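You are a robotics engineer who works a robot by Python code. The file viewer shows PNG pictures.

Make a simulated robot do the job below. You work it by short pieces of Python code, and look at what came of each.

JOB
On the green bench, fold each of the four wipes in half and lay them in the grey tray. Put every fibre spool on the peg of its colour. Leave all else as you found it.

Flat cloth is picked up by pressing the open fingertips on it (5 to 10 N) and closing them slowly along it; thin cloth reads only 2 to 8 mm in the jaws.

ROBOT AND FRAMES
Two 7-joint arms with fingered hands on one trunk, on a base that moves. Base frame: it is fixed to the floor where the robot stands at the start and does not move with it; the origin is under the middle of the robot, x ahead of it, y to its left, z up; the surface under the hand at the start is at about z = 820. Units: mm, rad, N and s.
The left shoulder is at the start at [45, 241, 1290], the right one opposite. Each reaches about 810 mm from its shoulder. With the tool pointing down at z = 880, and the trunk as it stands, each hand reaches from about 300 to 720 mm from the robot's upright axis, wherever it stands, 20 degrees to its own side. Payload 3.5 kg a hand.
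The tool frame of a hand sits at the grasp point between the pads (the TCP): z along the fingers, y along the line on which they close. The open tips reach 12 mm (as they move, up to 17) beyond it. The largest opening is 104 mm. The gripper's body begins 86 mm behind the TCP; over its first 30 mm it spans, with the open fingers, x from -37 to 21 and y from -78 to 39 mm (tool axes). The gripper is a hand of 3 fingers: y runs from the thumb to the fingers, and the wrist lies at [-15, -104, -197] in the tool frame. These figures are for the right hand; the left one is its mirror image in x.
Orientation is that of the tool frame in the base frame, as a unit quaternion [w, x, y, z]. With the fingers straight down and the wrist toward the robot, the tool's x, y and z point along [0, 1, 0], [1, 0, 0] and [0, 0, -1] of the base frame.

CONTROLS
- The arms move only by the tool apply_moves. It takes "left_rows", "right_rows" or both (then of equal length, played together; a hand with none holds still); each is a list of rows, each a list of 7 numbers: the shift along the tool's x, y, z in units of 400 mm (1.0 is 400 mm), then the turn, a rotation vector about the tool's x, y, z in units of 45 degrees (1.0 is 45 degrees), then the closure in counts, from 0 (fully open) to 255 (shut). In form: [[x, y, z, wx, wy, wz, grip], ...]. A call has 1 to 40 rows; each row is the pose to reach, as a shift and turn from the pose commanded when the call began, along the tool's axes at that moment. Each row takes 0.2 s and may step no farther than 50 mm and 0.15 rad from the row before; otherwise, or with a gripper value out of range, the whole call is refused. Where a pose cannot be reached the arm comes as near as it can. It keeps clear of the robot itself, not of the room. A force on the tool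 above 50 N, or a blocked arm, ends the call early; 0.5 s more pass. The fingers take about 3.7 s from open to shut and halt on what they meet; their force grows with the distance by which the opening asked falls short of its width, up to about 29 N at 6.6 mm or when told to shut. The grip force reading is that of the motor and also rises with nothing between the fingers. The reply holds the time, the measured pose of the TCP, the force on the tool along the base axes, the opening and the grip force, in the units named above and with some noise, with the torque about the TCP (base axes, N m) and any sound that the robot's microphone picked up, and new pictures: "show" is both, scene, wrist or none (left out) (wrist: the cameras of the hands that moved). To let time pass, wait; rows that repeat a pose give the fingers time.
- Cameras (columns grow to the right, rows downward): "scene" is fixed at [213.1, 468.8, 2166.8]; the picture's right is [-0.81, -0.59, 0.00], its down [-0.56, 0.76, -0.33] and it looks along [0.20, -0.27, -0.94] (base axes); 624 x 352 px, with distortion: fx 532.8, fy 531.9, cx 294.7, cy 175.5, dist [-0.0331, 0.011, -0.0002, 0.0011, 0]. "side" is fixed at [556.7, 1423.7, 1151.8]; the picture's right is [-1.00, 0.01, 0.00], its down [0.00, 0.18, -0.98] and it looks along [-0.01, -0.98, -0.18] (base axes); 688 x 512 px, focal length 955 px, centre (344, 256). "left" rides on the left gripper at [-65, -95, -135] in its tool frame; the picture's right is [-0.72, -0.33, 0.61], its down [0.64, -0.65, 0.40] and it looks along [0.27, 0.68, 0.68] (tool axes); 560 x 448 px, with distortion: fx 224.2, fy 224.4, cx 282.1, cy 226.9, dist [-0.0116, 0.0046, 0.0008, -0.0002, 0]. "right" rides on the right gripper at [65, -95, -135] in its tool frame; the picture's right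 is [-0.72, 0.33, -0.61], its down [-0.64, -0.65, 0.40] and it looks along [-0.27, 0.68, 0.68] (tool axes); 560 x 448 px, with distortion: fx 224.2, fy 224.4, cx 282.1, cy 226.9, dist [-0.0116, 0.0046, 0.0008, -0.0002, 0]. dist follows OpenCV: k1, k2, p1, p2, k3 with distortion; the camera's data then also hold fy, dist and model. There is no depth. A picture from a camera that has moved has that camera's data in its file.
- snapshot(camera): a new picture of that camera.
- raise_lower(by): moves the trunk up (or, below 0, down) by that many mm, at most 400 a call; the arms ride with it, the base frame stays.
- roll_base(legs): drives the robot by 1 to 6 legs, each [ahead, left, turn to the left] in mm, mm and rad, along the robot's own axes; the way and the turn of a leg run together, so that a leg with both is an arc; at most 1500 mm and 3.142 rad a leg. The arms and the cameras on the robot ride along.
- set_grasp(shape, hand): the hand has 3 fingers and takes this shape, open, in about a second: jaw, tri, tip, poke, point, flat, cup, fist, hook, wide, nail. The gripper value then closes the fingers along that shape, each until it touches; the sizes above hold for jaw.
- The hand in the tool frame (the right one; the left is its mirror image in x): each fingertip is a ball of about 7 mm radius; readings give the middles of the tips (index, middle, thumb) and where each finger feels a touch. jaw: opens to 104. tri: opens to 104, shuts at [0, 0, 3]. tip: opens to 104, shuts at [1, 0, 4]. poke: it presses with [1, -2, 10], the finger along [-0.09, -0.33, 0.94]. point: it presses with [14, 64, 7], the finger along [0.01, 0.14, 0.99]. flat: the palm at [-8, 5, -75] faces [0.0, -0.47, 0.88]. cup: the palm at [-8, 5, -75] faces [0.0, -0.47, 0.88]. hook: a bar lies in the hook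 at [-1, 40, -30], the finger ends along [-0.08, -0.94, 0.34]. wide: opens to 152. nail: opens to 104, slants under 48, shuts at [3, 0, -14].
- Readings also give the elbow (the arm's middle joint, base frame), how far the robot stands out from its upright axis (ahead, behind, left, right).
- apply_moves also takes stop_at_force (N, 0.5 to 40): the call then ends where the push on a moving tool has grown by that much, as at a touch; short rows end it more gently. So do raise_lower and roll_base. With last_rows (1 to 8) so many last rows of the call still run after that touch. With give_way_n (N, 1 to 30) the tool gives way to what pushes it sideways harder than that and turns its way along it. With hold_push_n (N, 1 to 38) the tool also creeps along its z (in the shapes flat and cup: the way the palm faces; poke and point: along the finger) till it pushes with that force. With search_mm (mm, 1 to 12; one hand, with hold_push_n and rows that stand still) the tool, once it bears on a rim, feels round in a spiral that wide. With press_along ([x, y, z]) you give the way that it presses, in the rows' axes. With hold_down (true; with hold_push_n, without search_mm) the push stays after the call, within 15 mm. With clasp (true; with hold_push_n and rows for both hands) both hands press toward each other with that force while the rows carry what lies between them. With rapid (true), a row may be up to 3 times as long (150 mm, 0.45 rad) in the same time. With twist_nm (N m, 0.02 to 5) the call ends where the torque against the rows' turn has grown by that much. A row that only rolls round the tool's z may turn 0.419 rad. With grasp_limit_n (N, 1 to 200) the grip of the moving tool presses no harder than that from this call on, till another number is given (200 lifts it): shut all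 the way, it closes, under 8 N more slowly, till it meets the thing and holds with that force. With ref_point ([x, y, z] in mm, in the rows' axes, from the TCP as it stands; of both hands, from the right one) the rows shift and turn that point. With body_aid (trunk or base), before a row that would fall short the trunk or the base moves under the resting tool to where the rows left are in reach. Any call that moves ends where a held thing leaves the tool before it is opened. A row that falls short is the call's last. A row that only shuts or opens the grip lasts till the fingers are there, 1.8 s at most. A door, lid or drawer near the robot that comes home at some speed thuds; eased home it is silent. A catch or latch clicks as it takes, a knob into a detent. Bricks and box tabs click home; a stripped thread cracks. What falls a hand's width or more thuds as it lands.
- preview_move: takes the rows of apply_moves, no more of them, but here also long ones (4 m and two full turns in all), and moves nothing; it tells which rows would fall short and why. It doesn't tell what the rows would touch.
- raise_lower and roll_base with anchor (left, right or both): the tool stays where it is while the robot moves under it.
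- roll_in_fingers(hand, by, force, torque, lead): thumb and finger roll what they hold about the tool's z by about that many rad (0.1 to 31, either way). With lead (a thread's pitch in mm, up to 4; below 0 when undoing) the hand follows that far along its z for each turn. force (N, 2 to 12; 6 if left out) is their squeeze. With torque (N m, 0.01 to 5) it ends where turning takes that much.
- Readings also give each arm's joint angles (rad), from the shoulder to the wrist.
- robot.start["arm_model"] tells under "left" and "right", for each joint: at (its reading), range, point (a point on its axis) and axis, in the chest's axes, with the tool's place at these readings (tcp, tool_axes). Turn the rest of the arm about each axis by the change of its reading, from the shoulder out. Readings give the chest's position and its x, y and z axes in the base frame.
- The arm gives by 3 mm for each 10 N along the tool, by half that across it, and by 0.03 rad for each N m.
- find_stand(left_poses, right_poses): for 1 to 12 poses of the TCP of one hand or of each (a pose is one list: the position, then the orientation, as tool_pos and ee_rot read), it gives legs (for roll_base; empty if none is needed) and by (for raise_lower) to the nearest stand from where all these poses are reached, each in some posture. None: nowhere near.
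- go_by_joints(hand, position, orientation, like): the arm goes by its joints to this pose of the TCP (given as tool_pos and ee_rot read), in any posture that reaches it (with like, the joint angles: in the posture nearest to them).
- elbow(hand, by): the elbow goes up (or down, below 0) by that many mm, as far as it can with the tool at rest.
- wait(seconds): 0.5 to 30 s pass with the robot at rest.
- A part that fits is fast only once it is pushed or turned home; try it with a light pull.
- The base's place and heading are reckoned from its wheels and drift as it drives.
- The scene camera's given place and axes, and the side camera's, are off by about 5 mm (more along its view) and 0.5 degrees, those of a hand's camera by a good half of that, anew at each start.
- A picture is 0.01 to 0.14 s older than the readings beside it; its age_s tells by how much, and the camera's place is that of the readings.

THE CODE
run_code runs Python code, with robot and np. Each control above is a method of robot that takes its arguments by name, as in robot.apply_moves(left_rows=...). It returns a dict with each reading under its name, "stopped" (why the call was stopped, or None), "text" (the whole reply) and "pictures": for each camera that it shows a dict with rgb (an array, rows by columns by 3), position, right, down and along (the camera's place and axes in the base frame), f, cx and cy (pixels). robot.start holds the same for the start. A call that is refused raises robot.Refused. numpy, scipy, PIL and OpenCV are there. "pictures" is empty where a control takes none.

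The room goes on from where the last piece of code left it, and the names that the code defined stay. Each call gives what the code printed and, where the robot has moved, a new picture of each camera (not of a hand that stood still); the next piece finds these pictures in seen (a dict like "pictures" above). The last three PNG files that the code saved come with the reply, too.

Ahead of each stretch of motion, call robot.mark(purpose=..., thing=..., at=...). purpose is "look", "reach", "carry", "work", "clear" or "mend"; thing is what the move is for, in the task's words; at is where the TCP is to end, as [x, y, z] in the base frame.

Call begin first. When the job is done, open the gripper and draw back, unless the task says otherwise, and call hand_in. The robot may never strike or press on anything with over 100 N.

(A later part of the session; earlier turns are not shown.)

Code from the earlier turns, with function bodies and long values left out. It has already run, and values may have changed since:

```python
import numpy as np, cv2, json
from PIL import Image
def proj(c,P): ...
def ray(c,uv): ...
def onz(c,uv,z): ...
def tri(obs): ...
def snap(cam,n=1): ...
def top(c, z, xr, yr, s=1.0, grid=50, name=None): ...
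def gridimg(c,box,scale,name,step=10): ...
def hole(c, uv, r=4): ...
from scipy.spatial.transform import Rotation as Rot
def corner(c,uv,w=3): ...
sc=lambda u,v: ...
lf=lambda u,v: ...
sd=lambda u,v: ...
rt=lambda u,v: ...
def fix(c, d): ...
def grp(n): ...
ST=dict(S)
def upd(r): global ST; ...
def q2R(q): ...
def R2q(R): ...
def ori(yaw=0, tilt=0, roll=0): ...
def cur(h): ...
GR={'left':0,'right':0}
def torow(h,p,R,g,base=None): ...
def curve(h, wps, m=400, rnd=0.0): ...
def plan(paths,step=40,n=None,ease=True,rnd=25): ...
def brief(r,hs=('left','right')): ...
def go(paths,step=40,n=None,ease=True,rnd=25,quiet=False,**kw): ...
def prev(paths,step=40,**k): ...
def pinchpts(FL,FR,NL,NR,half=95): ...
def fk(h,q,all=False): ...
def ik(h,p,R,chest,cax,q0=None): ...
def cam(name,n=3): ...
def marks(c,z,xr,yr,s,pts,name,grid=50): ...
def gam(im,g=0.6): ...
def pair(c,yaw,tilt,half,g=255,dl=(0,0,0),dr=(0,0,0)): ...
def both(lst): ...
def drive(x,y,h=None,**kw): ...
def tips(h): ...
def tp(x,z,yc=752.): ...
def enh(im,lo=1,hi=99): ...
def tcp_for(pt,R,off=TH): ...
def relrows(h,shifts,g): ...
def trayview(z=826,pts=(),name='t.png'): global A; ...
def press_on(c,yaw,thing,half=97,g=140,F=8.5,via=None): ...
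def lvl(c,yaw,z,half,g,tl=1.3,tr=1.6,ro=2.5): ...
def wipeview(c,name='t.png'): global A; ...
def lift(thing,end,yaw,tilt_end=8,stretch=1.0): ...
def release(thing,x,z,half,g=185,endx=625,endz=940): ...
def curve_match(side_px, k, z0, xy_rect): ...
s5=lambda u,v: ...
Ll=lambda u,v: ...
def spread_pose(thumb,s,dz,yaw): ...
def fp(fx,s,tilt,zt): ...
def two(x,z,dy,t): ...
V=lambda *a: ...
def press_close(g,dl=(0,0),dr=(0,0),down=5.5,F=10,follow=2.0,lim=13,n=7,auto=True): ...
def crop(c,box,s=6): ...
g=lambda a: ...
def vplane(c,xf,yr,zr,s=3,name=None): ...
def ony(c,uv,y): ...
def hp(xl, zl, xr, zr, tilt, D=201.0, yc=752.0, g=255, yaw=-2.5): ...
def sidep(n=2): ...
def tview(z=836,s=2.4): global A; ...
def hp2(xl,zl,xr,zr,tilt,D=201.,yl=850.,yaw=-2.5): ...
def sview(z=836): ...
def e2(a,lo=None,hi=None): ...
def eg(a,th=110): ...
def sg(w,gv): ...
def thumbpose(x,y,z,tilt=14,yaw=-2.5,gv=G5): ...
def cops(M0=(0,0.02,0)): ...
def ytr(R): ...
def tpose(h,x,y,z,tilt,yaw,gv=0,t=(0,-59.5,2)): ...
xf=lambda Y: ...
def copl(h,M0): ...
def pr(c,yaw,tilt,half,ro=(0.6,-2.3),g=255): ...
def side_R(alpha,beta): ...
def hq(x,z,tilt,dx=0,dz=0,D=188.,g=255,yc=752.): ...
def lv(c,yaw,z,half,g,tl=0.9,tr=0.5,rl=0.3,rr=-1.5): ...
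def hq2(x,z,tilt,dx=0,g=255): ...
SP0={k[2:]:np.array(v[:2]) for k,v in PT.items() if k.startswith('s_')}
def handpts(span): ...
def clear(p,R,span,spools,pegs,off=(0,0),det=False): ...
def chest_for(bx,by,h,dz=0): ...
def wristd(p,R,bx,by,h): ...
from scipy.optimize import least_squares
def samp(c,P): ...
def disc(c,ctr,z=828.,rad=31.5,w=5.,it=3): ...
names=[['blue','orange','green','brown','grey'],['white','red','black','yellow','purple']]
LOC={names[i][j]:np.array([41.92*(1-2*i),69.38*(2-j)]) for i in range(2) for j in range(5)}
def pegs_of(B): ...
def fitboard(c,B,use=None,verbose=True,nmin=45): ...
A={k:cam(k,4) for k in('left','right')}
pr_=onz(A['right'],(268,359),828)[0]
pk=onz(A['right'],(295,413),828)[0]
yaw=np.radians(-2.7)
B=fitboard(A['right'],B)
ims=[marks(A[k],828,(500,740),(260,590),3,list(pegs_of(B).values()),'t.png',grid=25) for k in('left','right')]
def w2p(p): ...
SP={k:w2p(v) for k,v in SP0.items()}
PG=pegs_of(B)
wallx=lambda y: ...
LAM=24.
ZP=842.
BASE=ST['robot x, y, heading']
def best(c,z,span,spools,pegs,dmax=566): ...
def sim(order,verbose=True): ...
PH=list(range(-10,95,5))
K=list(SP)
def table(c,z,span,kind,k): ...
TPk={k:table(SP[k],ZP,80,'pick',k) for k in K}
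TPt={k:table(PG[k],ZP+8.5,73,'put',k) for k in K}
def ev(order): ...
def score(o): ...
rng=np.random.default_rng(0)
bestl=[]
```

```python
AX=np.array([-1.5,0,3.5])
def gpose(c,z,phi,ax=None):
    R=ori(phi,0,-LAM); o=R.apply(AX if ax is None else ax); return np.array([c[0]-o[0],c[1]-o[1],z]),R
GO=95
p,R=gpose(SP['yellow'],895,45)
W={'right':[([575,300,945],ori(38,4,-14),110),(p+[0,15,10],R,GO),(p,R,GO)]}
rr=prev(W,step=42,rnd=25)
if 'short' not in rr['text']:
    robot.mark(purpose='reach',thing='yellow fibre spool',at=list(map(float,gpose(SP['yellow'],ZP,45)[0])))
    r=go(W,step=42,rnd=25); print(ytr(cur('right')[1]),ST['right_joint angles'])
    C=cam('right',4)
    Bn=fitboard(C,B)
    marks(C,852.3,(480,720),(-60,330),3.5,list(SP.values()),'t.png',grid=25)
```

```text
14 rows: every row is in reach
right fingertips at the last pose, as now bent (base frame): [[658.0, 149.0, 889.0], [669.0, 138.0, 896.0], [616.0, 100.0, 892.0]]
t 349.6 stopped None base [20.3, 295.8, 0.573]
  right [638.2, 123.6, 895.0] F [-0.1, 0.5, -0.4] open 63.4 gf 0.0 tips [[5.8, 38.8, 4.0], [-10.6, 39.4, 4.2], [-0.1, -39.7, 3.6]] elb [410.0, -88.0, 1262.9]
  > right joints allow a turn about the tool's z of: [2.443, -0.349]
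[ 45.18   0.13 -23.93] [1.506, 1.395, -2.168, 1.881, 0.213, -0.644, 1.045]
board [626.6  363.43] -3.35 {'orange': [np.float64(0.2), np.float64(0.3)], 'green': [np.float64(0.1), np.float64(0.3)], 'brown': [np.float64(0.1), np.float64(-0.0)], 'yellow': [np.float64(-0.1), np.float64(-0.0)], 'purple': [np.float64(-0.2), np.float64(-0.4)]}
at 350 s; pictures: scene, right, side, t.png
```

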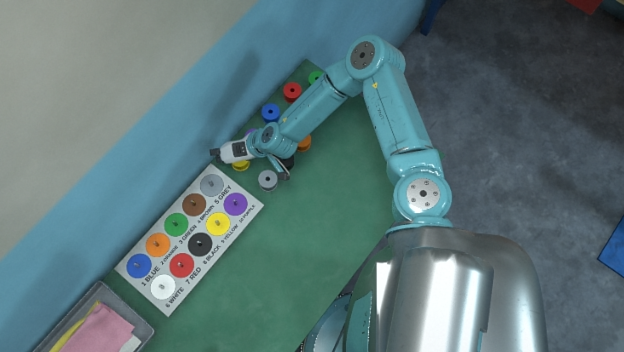

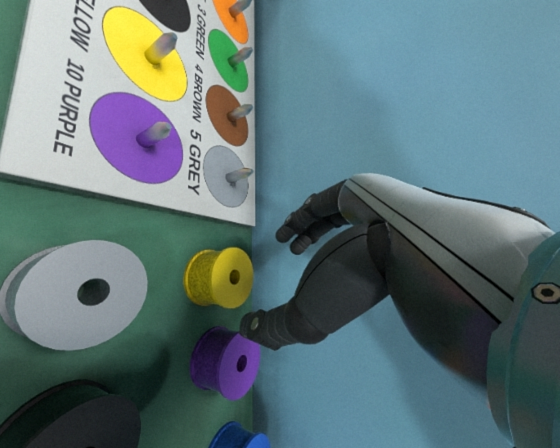

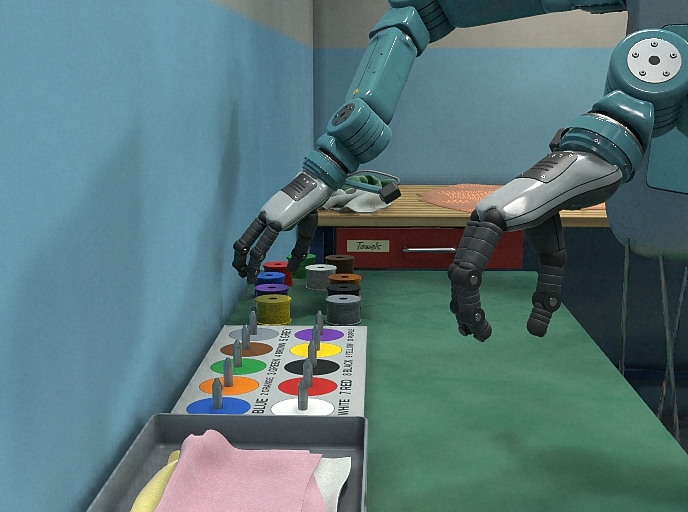

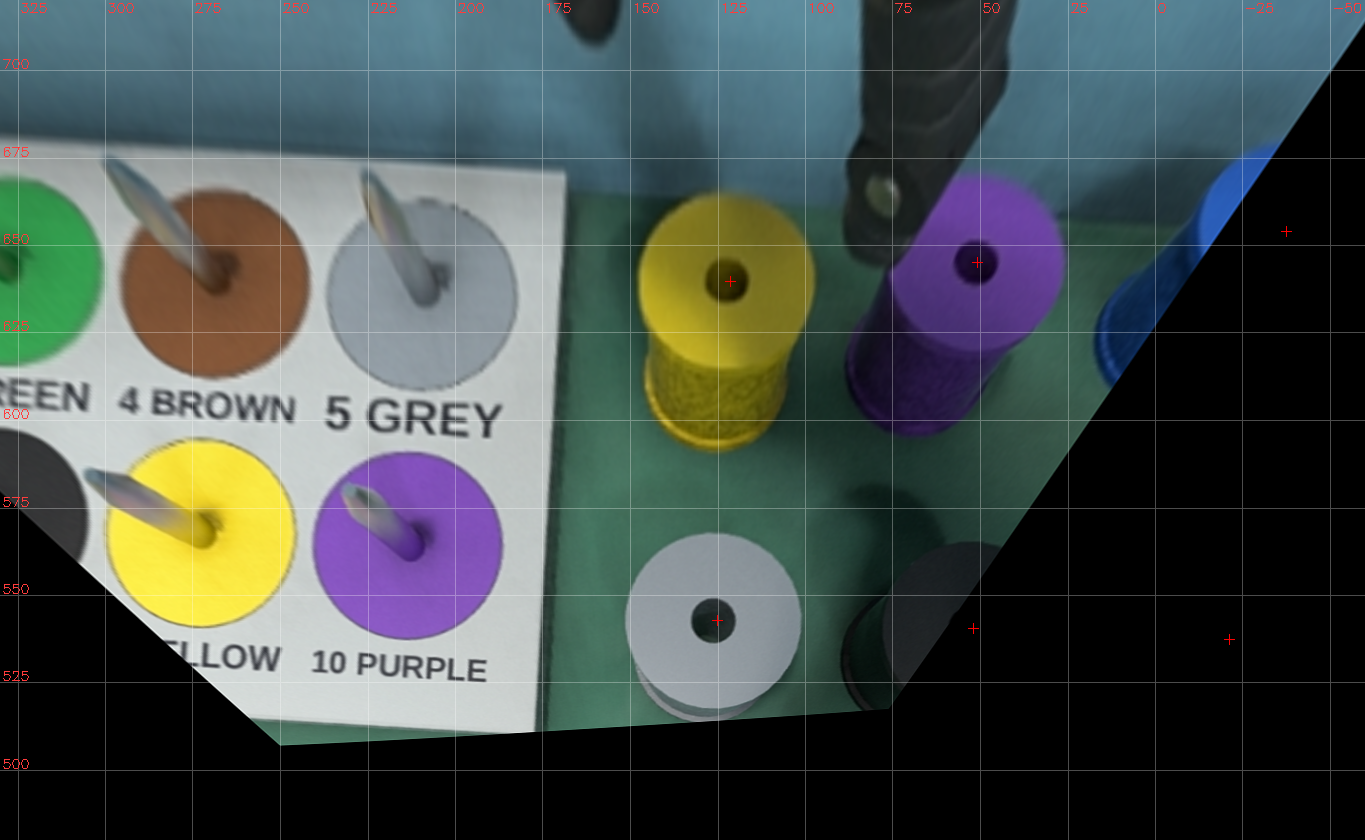

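```python
def spoolfit(C,k,z=852.3):
    o=disc(C,SP[k],z,6.4,3.5); o2=disc(C,SP[k] if o is None else o[0],z,25.0,2.6)
    f=lambda o: None if o is None else (o[0].round(1),round(o[1],1),o[2])
    print(k,'was',SP[k].round(1),'hole',f(o),'rim',f(o2)); return o,o2
for k in('yellow','purple','grey'):
    o,o2=spoolfit(C,k)
    if o is not None and o[2]>60: SP[k]=o[0]
B=(B+2*Bn)/3; PG=pegs_of(B)
k='yellow'; p,R=gpose(SP[k],ZP,45)
robot.mark(purpose='reach',thing='yellow fibre spool',at=list(map(float,p)))
r=go({'right':[(p+[0,0,25],R,GO),(p,R,GO)]},step=22,rnd=8)
print(tips('right').round(1))
r=upd(robot.apply_moves(right_rows=[[0,0,0,0,0,0,255]],grasp_limit_n=8)); brief(r,['right']); GR['right']=255
print(r.get('right_touch')); T=tips('right'); print(T.round(1),np.linalg.norm(T[:,:2]-SP[k],axis=1).round(1))
C2=cam('right',3); spoolfit(C2,k)
S=cam('side',3)
Image.fromarray(np.hstack([crop(C2,(210,210,350,350),6),crop(S,(215,220,335,340),7)])).save('a.png')
```

```text
yellow was [639.7 121.5] hole (array([639.9, 122.5]), np.float64(6.3), np.int64(90)) rim (array([639.7, 122.5]), np.float64(25.2), np.int64(83))
purple was [645.1  50.8] hole (array([645.1,  51.3]), np.float64(6.2), np.int64(90)) rim (array([645. ,  51.1]), np.float64(25.1), np.int64(71))
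grey was [542.9 125.2] hole (array([542.8, 126.3]), np.float64(6.3), np.int64(90)) rim (array([542.8, 126.3]), np.float64(25.1), np.int64(88))
t 350.9 stopped None base [20.3, 295.8, 0.573]
  right [637.7, 124.8, 841.4] F [-0.6, -0.4, -0.5] open 63.4 gf 0.0 tips [[5.8, 38.8, 4.0], [-11.5, 40.0, 3.9], [-0.1, -39.7, 3.6]] elb [427.0, -63.0, 1239.0]
  > right joints allow a turn about the tool's z of: [3.665, -0.524]
[[662.4 154.9 835.5]
 [674.5 144.6 842.6]
 [610.8  95.5 838.1]]
t 352.6 stopped None base [20.3, 295.8, 0.573]
  right [637.7, 124.6, 841.8] F [-0.5, -0.2, -0.3] open 40.4 gf 8.1 tips [[5.4, 26.7, 4.2], [-12.0, 26.8, 4.2], [-0.1, -30.4, 3.3]] elb [427.0, -64.0, 1239.0]
  > right joints allow a turn about the tool's z of: [3.665, -0.524]
[[5.0, 22.3, 4.4], [-10.4, 21.3, 3.0], [-1.1, -24.1, 3.7]]
[[654.2 145.8 835.8]
 [665.6 134.7 842.9]
 [617.3 102.  838.8]] [27.4 28.4 30.5]
yellow was [639.9 122.5] hole (array([642.2, 124. ]), np.float64(6.2), np.int64(90)) rim (array([642.4, 124.1]), np.float64(25.2), np.int64(48))
at 353 s; pictures: scene, right, side, a.png
```

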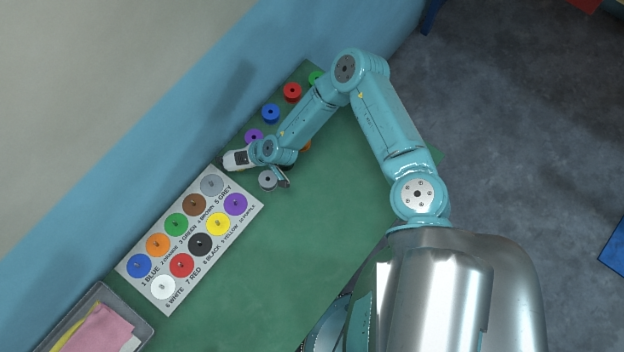

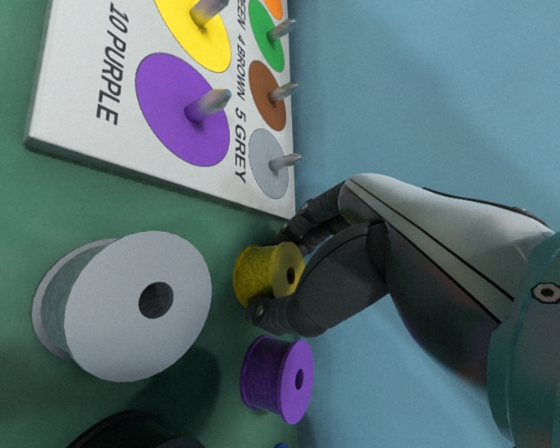

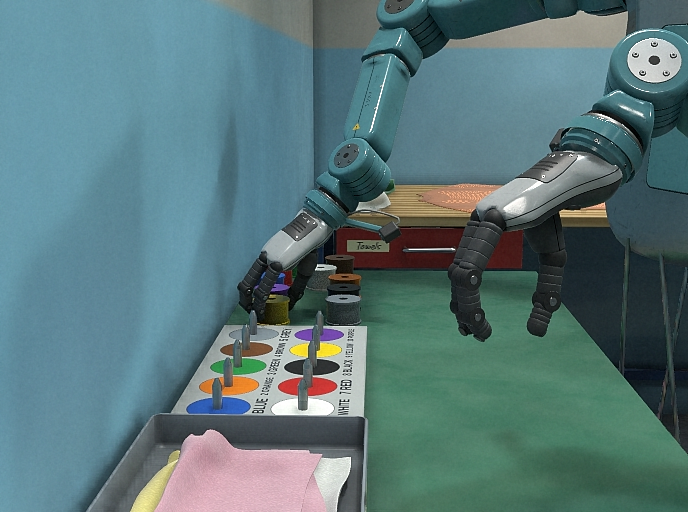

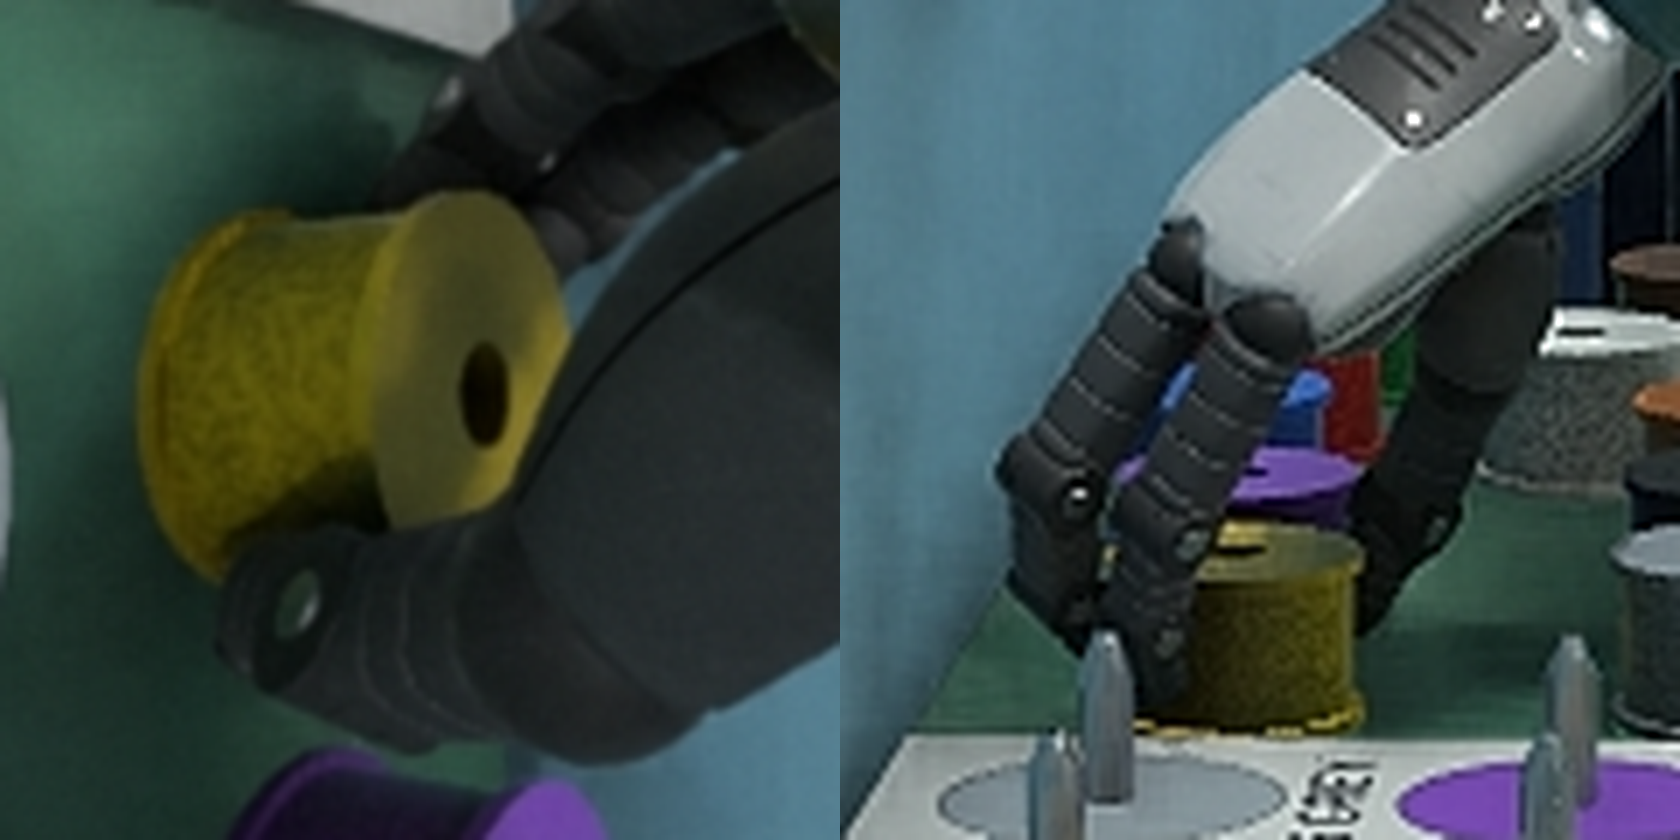

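```python
for j in('purple','grey'): spoolfit(C2,j)
pg,Rg=cur('right')
p1,R1=gpose(PG['yellow'],892,45)
robot.mark(purpose='carry',thing='yellow fibre spool',at=list(map(float,gpose(PG['yellow'],850,45)[0])))
r=go({'right':[(pg+[0,0,45],R,255),(np.r_[(pg[:2]+p1[:2])/2,903],R,255),(p1,R1,255)]},step=32,rnd=15)
print(r.get('right_touch'))
C3=cam('right',4); S=cam('side',3)
Bn=fitboard(C3,B)
Image.fromarray(np.hstack([crop(C3,(190,210,330,350),6),crop(S,(255,250,375,370),7)])).save('a.png')
```

```text
purple was [645.1  51.3] hole (array([645.3,  51.1]), np.float64(6.3), np.int64(90)) rim (array([645.2,  51.1]), np.float64(25.2), np.int64(90))
grey was [542.8 126.3] hole (array([542.7, 126.3]), np.float64(6.4), np.int64(90)) rim (array([542.8, 126.3]), np.float64(25.1), np.int64(89))
t 354.9 stopped None base [20.3, 295.8, 0.573]
  right [579.8, 298.2, 891.1] F [0.0, -0.7, -0.2] open 41.0 gf 8.4 tips [[5.4, 26.7, 4.2], [-10.8, 25.7, 4.4], [-0.4, -31.0, 2.6]] elb [474.9, 38.0, 1227.0]
  > right joints allow a turn about the tool's z of: [2.094, -0.873]
[[4.4, 21.6, 5.0], [-9.9, 21.4, 2.9], [-1.4, -25.2, 2.8]]
board [627.19 363.21] -3.35 {'blue': [np.float64(0.2), np.float64(0.6)], 'orange': [np.float64(0.0), np.float64(0.1)], 'green': [np.float64(-0.1), np.float64(-0.1)], 'white': [np.float64(0.0), np.float64(0.7)], 'red': [np.float64(-0.0), np.float64(0.1)], 'black': [np.float64(-0.1), np.float64(-0.2)], 'yellow': [np.float64(0.0), np.float64(-0.8)], 'purple': [np.float64(-0.1), np.float64(-1.2)]}
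at 355 s; pictures: scene, right, side, a.png
```

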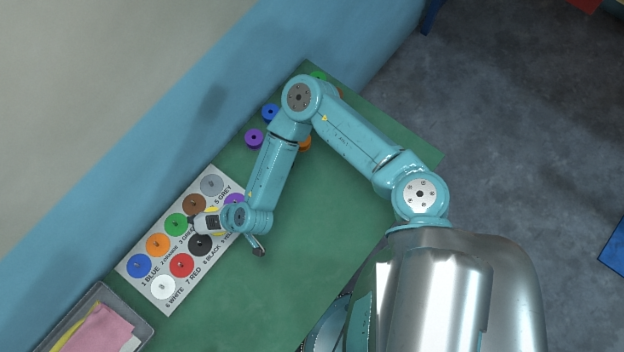

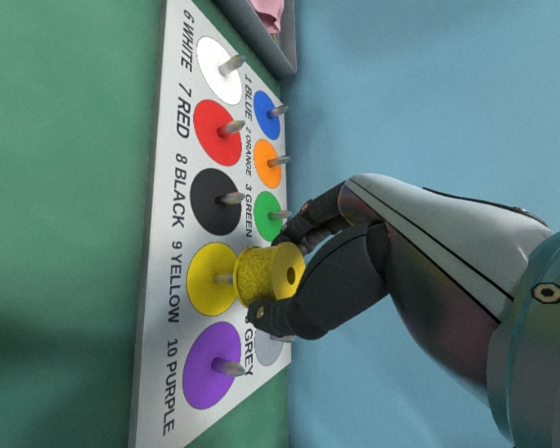

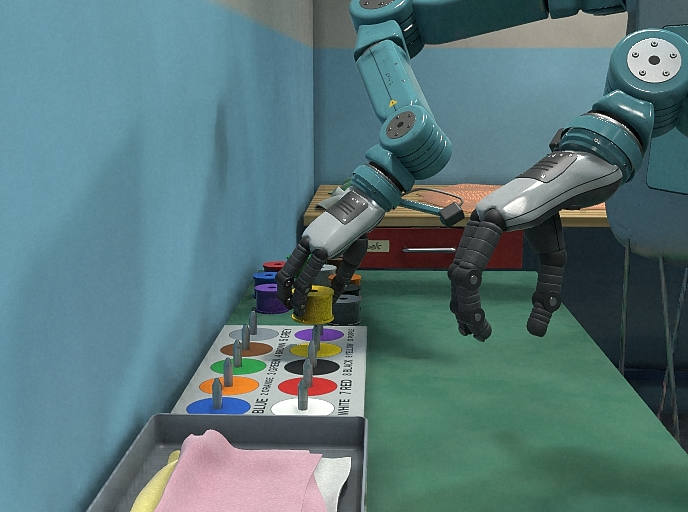

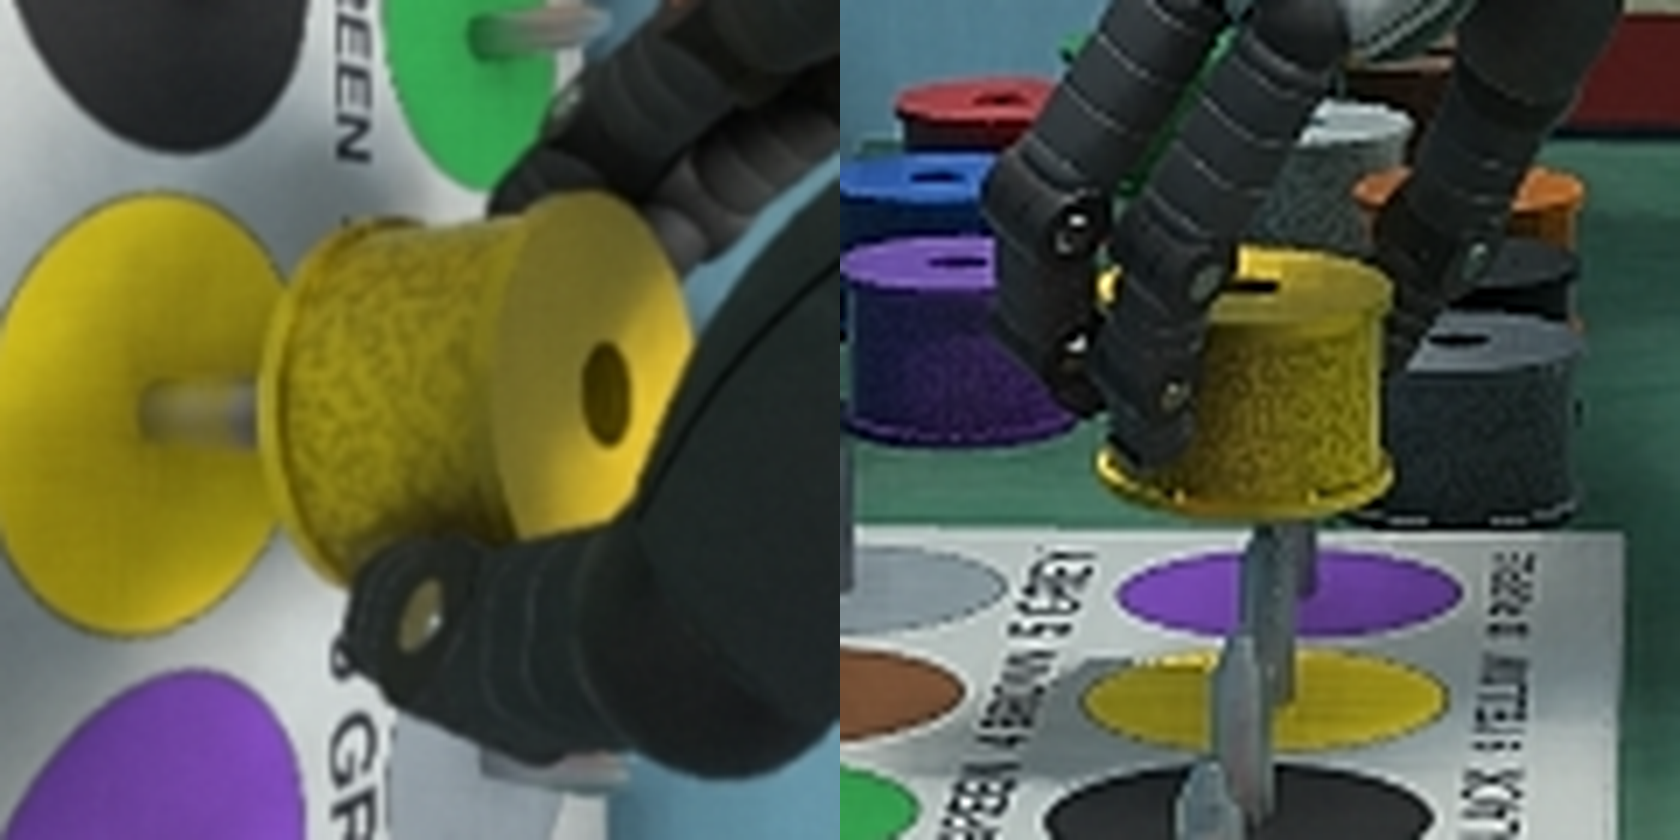

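```python
def inhand(C,dz,guess):
    p,R=cur('right'); z=p[2]+dz; c0=(p+R.apply(guess))[:2]
    o=disc(C,c0,z,6.3,3.5); o2=disc(C,c0 if o is None else o[0],z,25.1,2.6)
    f=lambda o: None if o is None else (o[0].round(1),round(float(o[1]),1),int(o[2]))
    print('hole',f(o),'rim',f(o2))
    return None if o is None else R.inv().apply(np.r_[o[0],z]-p)
top0=Rg.inv().apply(np.array([642.2,124.0,852.3])-pg); print('top in tool at grasp',top0.round(1))
top1=inhand(C3,852.3-pg[2],top0); print(top1.round(1))
o=disc(C3,PG['yellow']); print(o,PG['yellow'],pegs_of(Bn)['yellow'])
p,R=cur('right'); print('offset',(p+R.apply(top1))[:2]-o[0],ytr(R))
print('peg tip',tri([(C3,(244.5,366+2)),(C2,(231,95))]))
```

```text
top in tool at grasp [-7.6  2.8 -8.1]
hole (array([584.6, 297.7]), 6.3, 90) rim (array([583.7, 298.5]), 24.6, 50)
[-7.7  3.  -8. ]
(array([581.31697752, 295.61175614]), np.float64(31.806186342815792), np.int64(76)) [580.70493921 296.15147862] [581.29041927 296.39932135]
offset [3.26811719 2.09024827] [ 44.62  -0.05 -24.42]
peg tip (array([578.63629329, 226.6278568 , 858.54894919]), [array([-0.17,  0.03]), array([0.24, 0.01])])
at 355 s; pictures: none, as the robot has not moved
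```

```python
off=(p+R.apply(top1))[:2]-o[0]
rows=relrows('right',[(-off[0],-off[1],dz) for dz in (-4,-12,-21,-30,-37,-40.8)],255)
r=upd(robot.apply_moves(right_rows=rows,stop_at_force=4)); brief(r,['right'])
C4=cam('right',3); S=cam('side',3)
Image.fromarray(np.hstack([crop(C4,(190,210,330,350),6),crop(S,(255,280,375,400),7)])).save('a.png')
```

```text
t 357.1 stopped None base [20.3, 295.8, 0.573]
  right [576.3, 297.0, 851.7] F [-0.2, -0.3, 1.1] open 40.2 gf 7.9 tips [[5.4, 26.7, 4.2], [-10.8, 25.7, 4.4], [0.2, -30.5, 3.7]] elb [473.0, 50.0, 1207.0]
  > right joints allow a turn about the tool's z of: [2.269, -0.873]
at 357 s; pictures: scene, right, side, a.png
```

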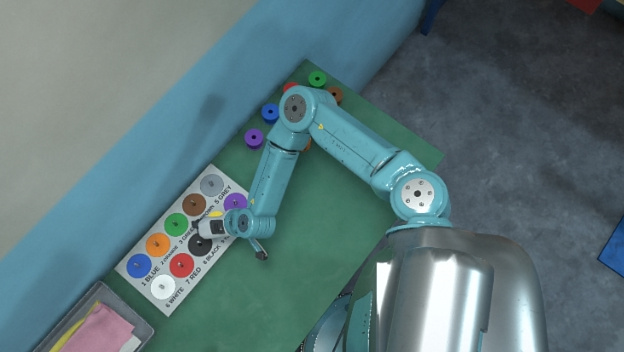

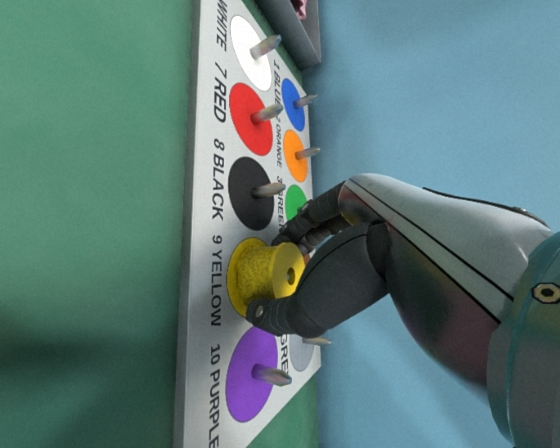

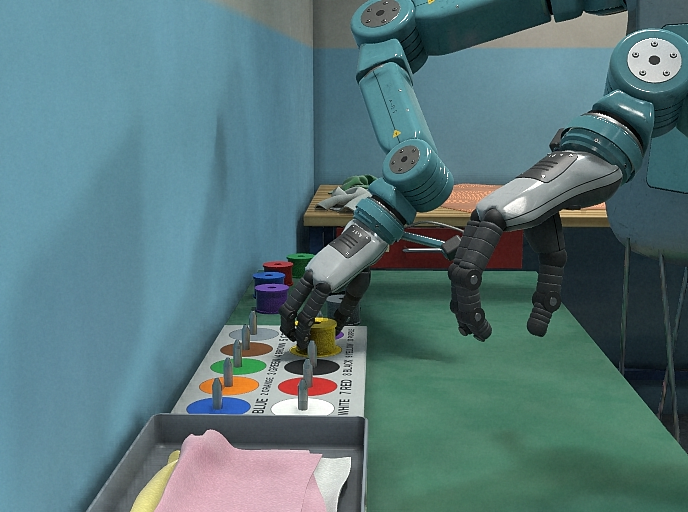

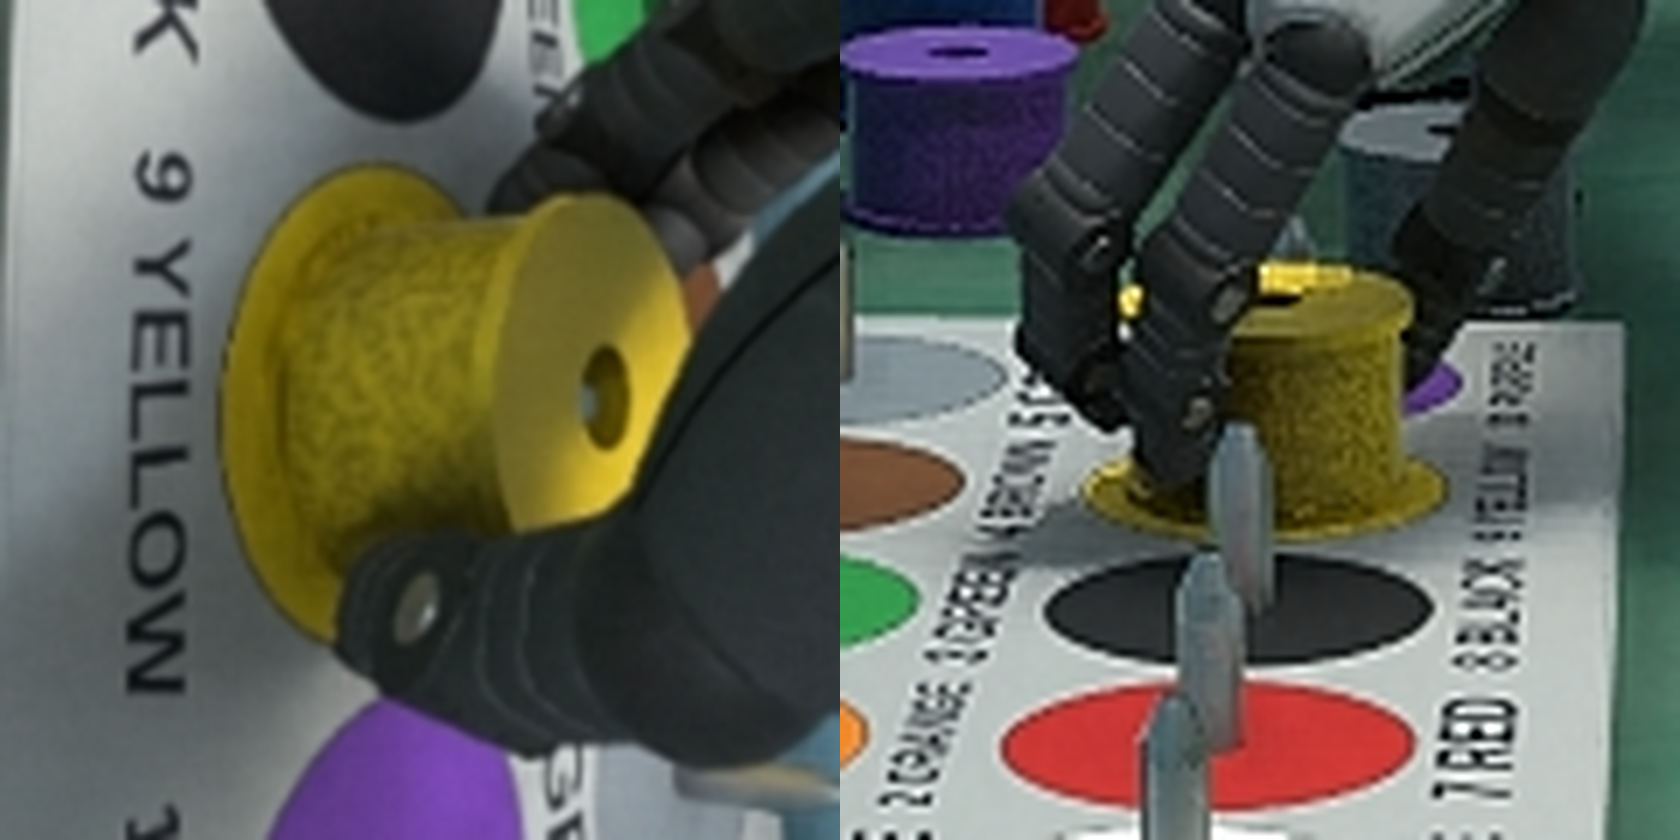

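```python
AX=np.array([-2.3,2.0,3.5]); HOLD={}
def fetch(k,phi,gopen=95,release_=True,close=True):
    p0,R0=cur('right'); p,R=gpose(SP[k],ZP,phi)
    robot.mark(purpose='reach',thing=k+' fibre spool',at=list(map(float,p)))
    GR['right']=114
    W={'right':[(p0+[0,0,26],R0,114),(p0+[0,0,50],R0,110),(np.r_[p[:2],897],R,gopen),(p+[0,0,28],R,gopen),(p,R,gopen)]}
    rows,ab=plan(W,38,None,True,16)
    pv=robot.preview_move(right_rows=rows['right_rows'])
    if 'short' in pv['text']: print(pv['text']); return False
    # check the planned rows against the other spools, pegs and wall
    sp={j:(SP[j],852.5) for j in SP if j not in DONE and j!=k}; sp.update({j:(PG[j],860.5) for j in DONE[:-1]})
    cl=[clear(a[0],a[1],121-0.42*a[2],sp,{j:PG[j] for j in PG if j not in DONE}) for a in ab['right']]; print('least room',min(cl))
    if min(cl)[0]<3: return False
    robot.mark(purpose='clear',thing=DONE[-1]+' fibre spool',at=list(map(float,p0+[0,0,50])))
    r=upd(robot.apply_moves(right_rows=[[0,0,0,0,0,0,114]]))
    if r['stopped']: brief(r,['right']); return False
    robot.mark(purpose='reach',thing=k+' fibre spool',at=list(map(float,p)))
    rows,ab=plan(W,38,None,True,16)
    r=upd(robot.apply_moves(**rows)); GR['right']=gopen; brief(r,['right'])
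    if r['stopped'] or np.linalg.norm(ST['right_contact_force'])>3: return False
    return grip(k) if close else True
def grip(k):
    global CG
    r=upd(robot.apply_moves(right_rows=[[0,0,0,0,0,0,255]],grasp_limit_n=8)); brief(r,['right']); GR['right']=255; print(r.get('right_touch'))
    CG=cam('right',3); p,R=cur('right'); t=inhand(CG,852.3-p[2],np.array([-7.6,2.8,-8.1])); print('top in tool',None if t is None else t.round(1))
    HOLD.update(k=k,top=t,dz=852.3-p[2])
    for j in SP:
        if j not in DONE and j!=k and np.linalg.norm(SP[j]-p[:2])<170:
            o=disc(CG,SP[j],852.3,6.3,3.5)
            if o is not None and o[2]>=80 and abs(o[1]-6.3)<0.4: print('  ',j,SP[j].round(1),'->',o[0].round(1)); SP[j]=o[0]
    Image.fromarray(crop(CG,(190,210,330,350),5)).save('a.png')
    return True
DONE=['yellow']
B=Bn.copy(); PG=pegs_of(B)
ok=fetch('purple',55); print(ok)
```

```text
least room (np.float64(17.1), 'wall')
t 361.2 stopped None base [20.3, 295.8, 0.573]
  right [640.4, 51.1, 841.5] F [-0.2, 0.0, 0.0] open 65.3 gf 0.0 tips [[6.0, 39.1, 3.6], [-11.8, 39.2, 3.6], [-0.3, -40.7, 3.1]] elb [393.0, -103.0, 1250.0]
  > right joints allow a turn about the tool's z of: [4.538, -0.349]
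t 362.8 stopped None base [20.3, 295.8, 0.573]
  right [640.5, 51.3, 841.8] F [-0.2, -0.2, 0.2] open 39.8 gf 8.2 tips [[5.6, 26.4, 3.5], [-12.5, 25.0, 4.5], [-0.9, -31.4, 3.1]] elb [393.0, -103.0, 1250.0]
  > right joints allow a turn about the tool's z of: [4.538, -0.349]
[[4.5, 20.8, 3.7], [-8.5, 20.6, 3.3], [1.2, -24.7, 3.0]]
hole (array([644.3,  51.2]), 6.3, 90) rim (array([643.8,  51.6]), 25.0, 45)
top in tool [-7.1  2.1 -8.3]
   black [540.7  52. ] -> [540.3  53.8]
   blue [653.9 -37.4] -> [653.9 -36.7]
   grey [542.8 126.3] -> [542.7 127.3]
True
at 363 s; pictures: scene, right, side, a.png
```

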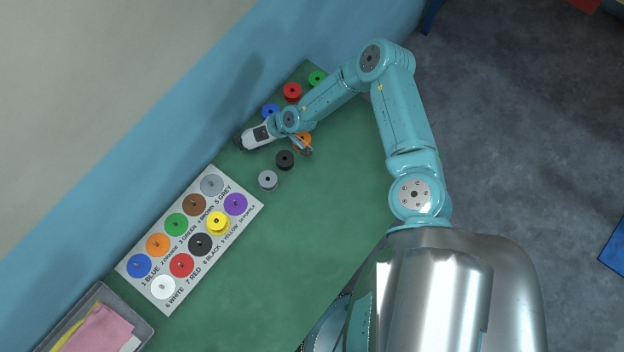

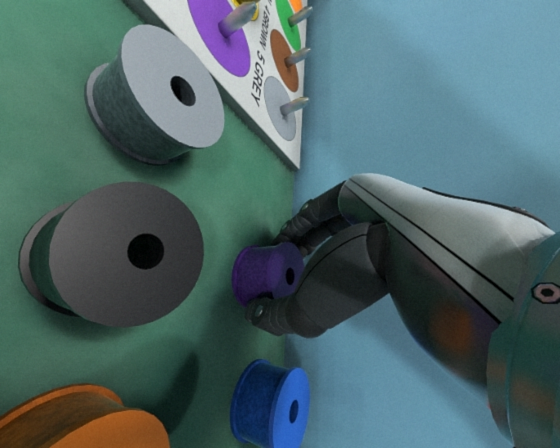

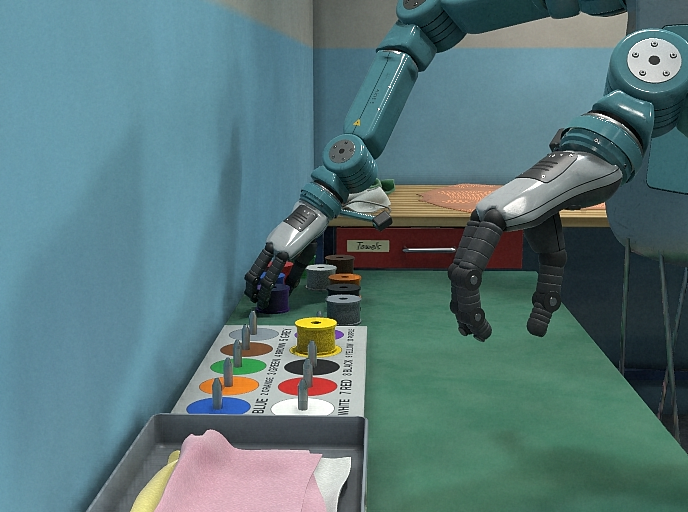

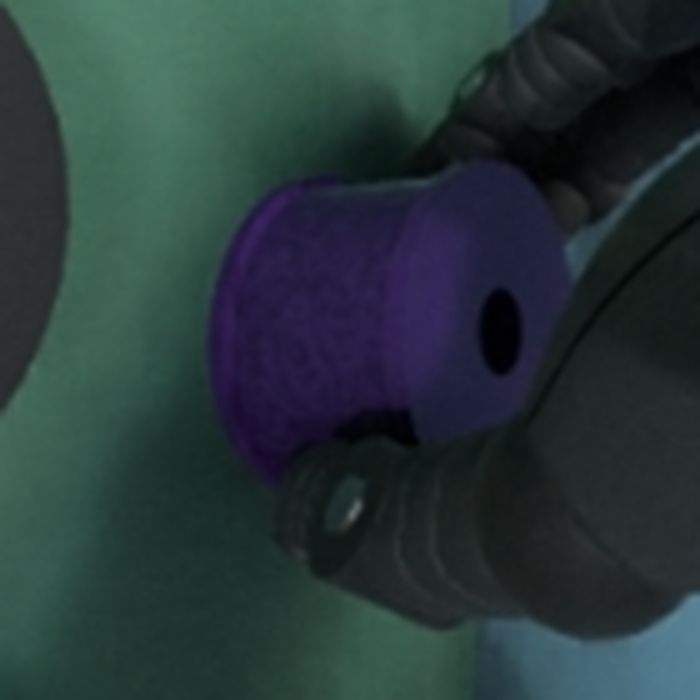

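```python
def place(k,phi,zc=902,maxoff=4.5):
    global CP
    p0,R0=cur('right'); R=ori(phi,0,-LAM); t=HOLD['top']
    xy=PG[k]-R.apply(t)[:2]; zseat=860.3-HOLD['dz']; p=np.r_[xy,zseat+39]
    robot.mark(purpose='carry',thing=k+' fibre spool',at=list(map(float,np.r_[xy,zseat])))
    u=(p0[:2]-xy); L=np.linalg.norm(u); u/=L
    W={'right':[(p0+[0,0,28],R0,255),(np.r_[p0[:2],zc-6],R0,255),(np.r_[xy+u*25,zc],R,255),(p,R,255)]}
    rows,ab=plan(W,36,None,True,14)
    pv=robot.preview_move(right_rows=rows['right_rows'])
    if 'short' in pv['text']: print(pv['text']); return False
    sp={j:(SP[j],852.5) for j in SP if j not in DONE and j!=k}; sp.update({j:(PG[j],860.5) for j in DONE})
    pg={j:PG[j] for j in PG if j not in DONE and j!=k}
    cl=[clear(a[0],a[1],60,sp,pg) for a in ab['right']]; cs=clear(np.r_[xy,zseat],R,73,sp,pg); print('least room',min(cl),'at the seat',cs)
    if min(cl)[0]<3 or cs[0]<3: return False
    r=upd(robot.apply_moves(**rows)); brief(r,['right'])
    if r['stopped']: return False
    return seat(k,maxoff)
def seat(k,maxoff=4.5):
    global CP
    CP=cam('right',3); p,R=cur('right'); t=inhand(CP,HOLD['dz'],HOLD['top'])
    Bn=fitboard(CP,B,verbose=False); o=disc(CP,PG[k])
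    print('top',None if t is None else t.round(1),'disc',None if o is None else (o[0].round(1),round(o[1],1),o[2]),'model',PG[k].round(1),'refit',None if Bn is None else pegs_of(Bn)[k].round(1))
    if t is None or np.linalg.norm(t-HOLD['top'])>1.8: print('in-hand changed'); return False
    tgt=o[0] if (o is not None and o[2]>=55 and np.linalg.norm(o[0]-PG[k])<2.5) else PG[k]
    off=(p+R.apply(t))[:2]-tgt; print('off',off.round(1))
    if np.linalg.norm(off)>maxoff: return False
    dz=860.3-HOLD['dz']+0.6-p[2]
    r=upd(robot.apply_moves(right_rows=relrows('right',[(-off[0],-off[1],dz*f) for f in (0.1,0.3,0.52,0.74,0.91,1.0)],255),stop_at_force=4)); brief(r,['right'])
    C=cam('right',2); S=cam('side',2); u=int(proj(S,np.array([[PG[k][0]-1.5,PG[k][1]+16,845.]]))[0][0]); v=int(proj(S,np.array([[PG[k][0],PG[k][1]+16,845.]]))[0][1])
    Image.fromarray(np.hstack([crop(CP,(190,210,330,350),4),crop(C,(190,210,330,350),4),crop(S,(u-56,v-66,u+56,v+46),5)])).save('a.png')
    good=cur('right')[0][2]<860.3-HOLD['dz']+3.0
    if good: DONE.append(k)
    return good
print(place('purple',28))
```

```text
least room (np.float64(21.8), 'wall') at the seat (np.float64(9.5), 's_yellow')
t 365.2 stopped None base [20.3, 295.8, 0.573]
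  right [574.4, 229.5, 888.3] F [0.5, -0.7, -0.4] open 39.8 gf 7.9 tips [[5.6, 26.4, 3.5], [-11.6, 25.2, 3.9], [-0.9, -31.4, 3.1]] elb [465.0, 6.0, 1229.0]
  > right joints allow a turn about the tool's z of: [1.92, -4.014]
hole (array([576.5, 227.8]), 6.3, 90) rim (array([576.5, 228.1]), 25.0, 48)
top [-6.6  1.1 -8.6] disc (array([576.7, 225.3]), np.float64(32.1), np.int64(72)) model [577.2 227.1] refit [576.9 226. ]
off [-0.2  2.5]
t 367.2 stopped None base [20.3, 295.8, 0.573]
  right [574.6, 226.7, 851.5] F [0.4, -0.4, 1.1] open 40.0 gf 7.7 tips [[5.6, 26.4, 3.5], [-11.6, 25.2, 3.9], [-0.9, -31.4, 3.1]] elb [464.0, 16.0, 1210.0]
  > right joints allow a turn about the tool's z of: [1.92, -1.047]
True
at 367 s; pictures: scene, right, side, a.png
```

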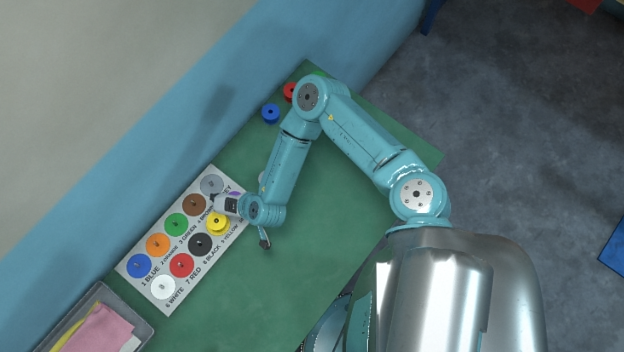

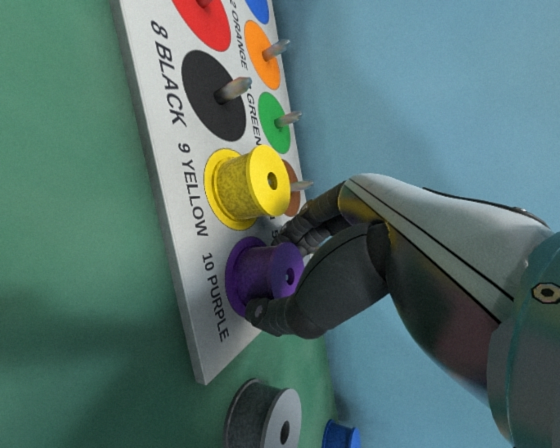

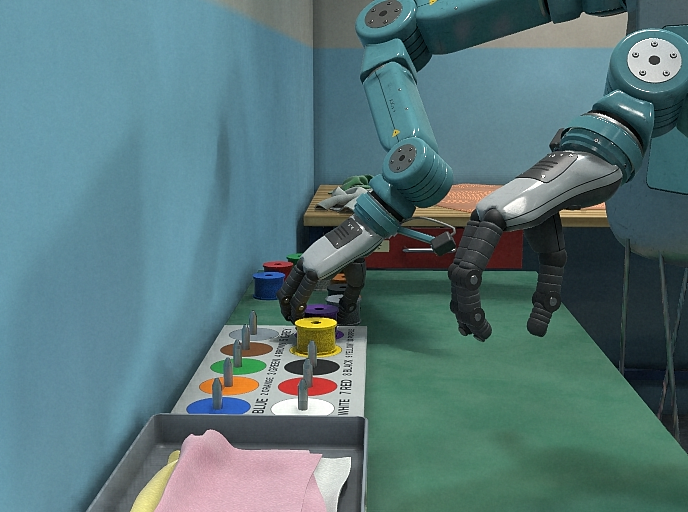

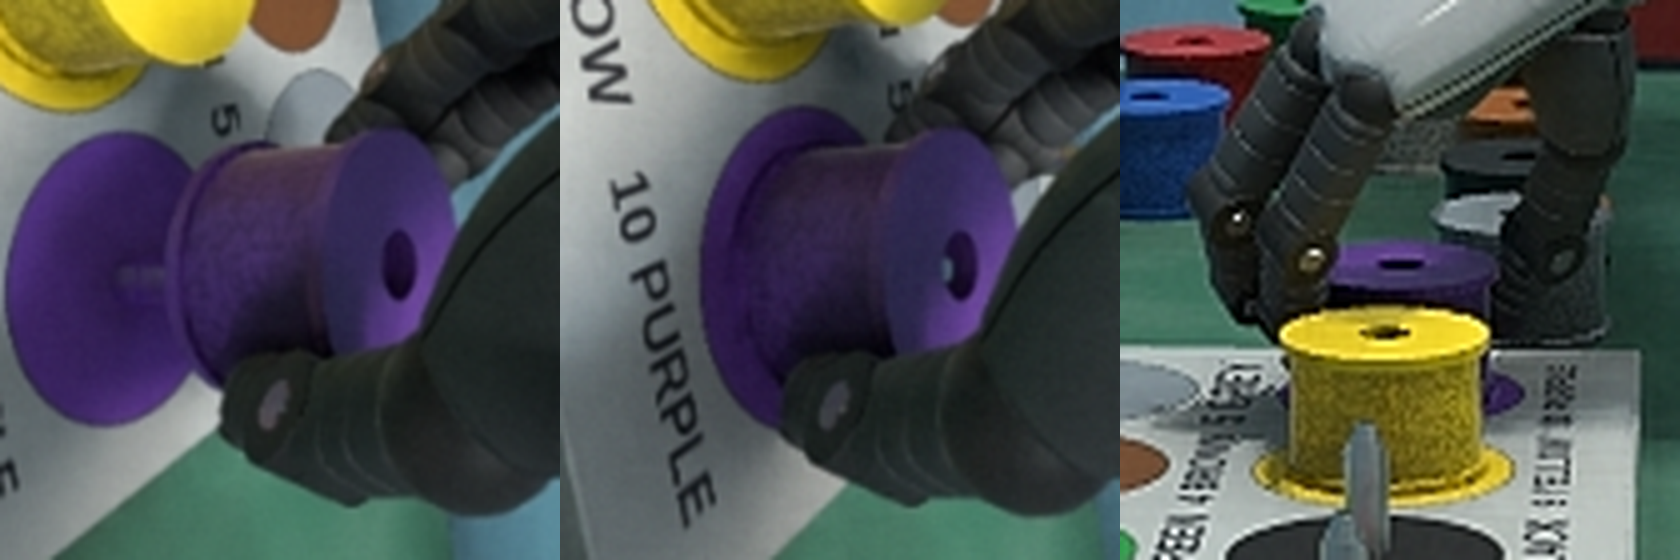

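```python
def options(k,kind):
    sp={j:(SP[j],852.5) for j in SP if j not in DONE and j!=k}; sp.update({j:(PG[j],860.5) for j in DONE})
    pg={j:PG[j] for j in PG if j not in DONE and (j!=k or kind=='pick')}; out=[]
    for phi in range(0,95,5):
        p,R=gpose(SP[k],ZP,phi) if kind=='pick' else gpose(PG[k],ZP+8.5,phi)
        d=wristd(p,R,*BASE)
        if d<572:
            cl=clear(p,R,80 if kind=='pick' else 73,sp,pg)
            if cl[0]>3: out.append('%d:%.0f%s'%(phi,cl[0],'w' if cl[1]=='wall' else ''))
    print(k,kind,' '.join(out))
B[1]-=0.5; PG=pegs_of(B)
options('grey','pick'); options('grey','put')
print(fetch('grey',40))
```

```text
grey pick 0:38 5:35 10:31 15:28 20:24 25:20 30:18 35:16 40:14 45:14 50:15 55:14 60:10 65:7 70:4
grey put 40:4w 45:7w 50:9 55:6 60:5 65:4 70:5 75:8 80:11 85:10 90:11
least room (np.float64(18.1), 's_yellow')
t 370.4 stopped None base [20.3, 295.8, 0.573]
  right [538.6, 128.8, 841.9] F [-0.2, 0.2, 0.3] open 64.1 gf 0.0 tips [[5.8, 39.2, 3.7], [-10.9, 38.5, 3.5], [0.1, -40.3, 2.4]] elb [413.0, -78.0, 1233.0]
  > right joints allow a turn about the tool's z of: [1.92, -0.873]
t 372.1 stopped None base [20.3, 295.8, 0.573]
  right [538.7, 129.0, 842.1] F [-0.2, 0.1, 1.1] open 40.2 gf 7.9 tips [[6.1, 26.7, 3.5], [-11.0, 26.6, 4.4], [1.0, -30.5, 2.7]] elb [413.0, -78.0, 1233.0]
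  > right joints allow a turn about the tool's z of: [1.92, -0.873]
[[6.8, 22.2, 3.7], [-9.9, 22.7, 3.9], [-0.4, -25.1, 3.0]]
hole (array([543.2, 126.4]), 6.3, 90) rim (array([543. , 127.1]), 24.9, 44)
top in tool [-8.6  1.7 -7.3]
   black [540.3  53.8] -> [541.   52.7]
True
at 372 s; pictures: scene, right, side, a.png
```

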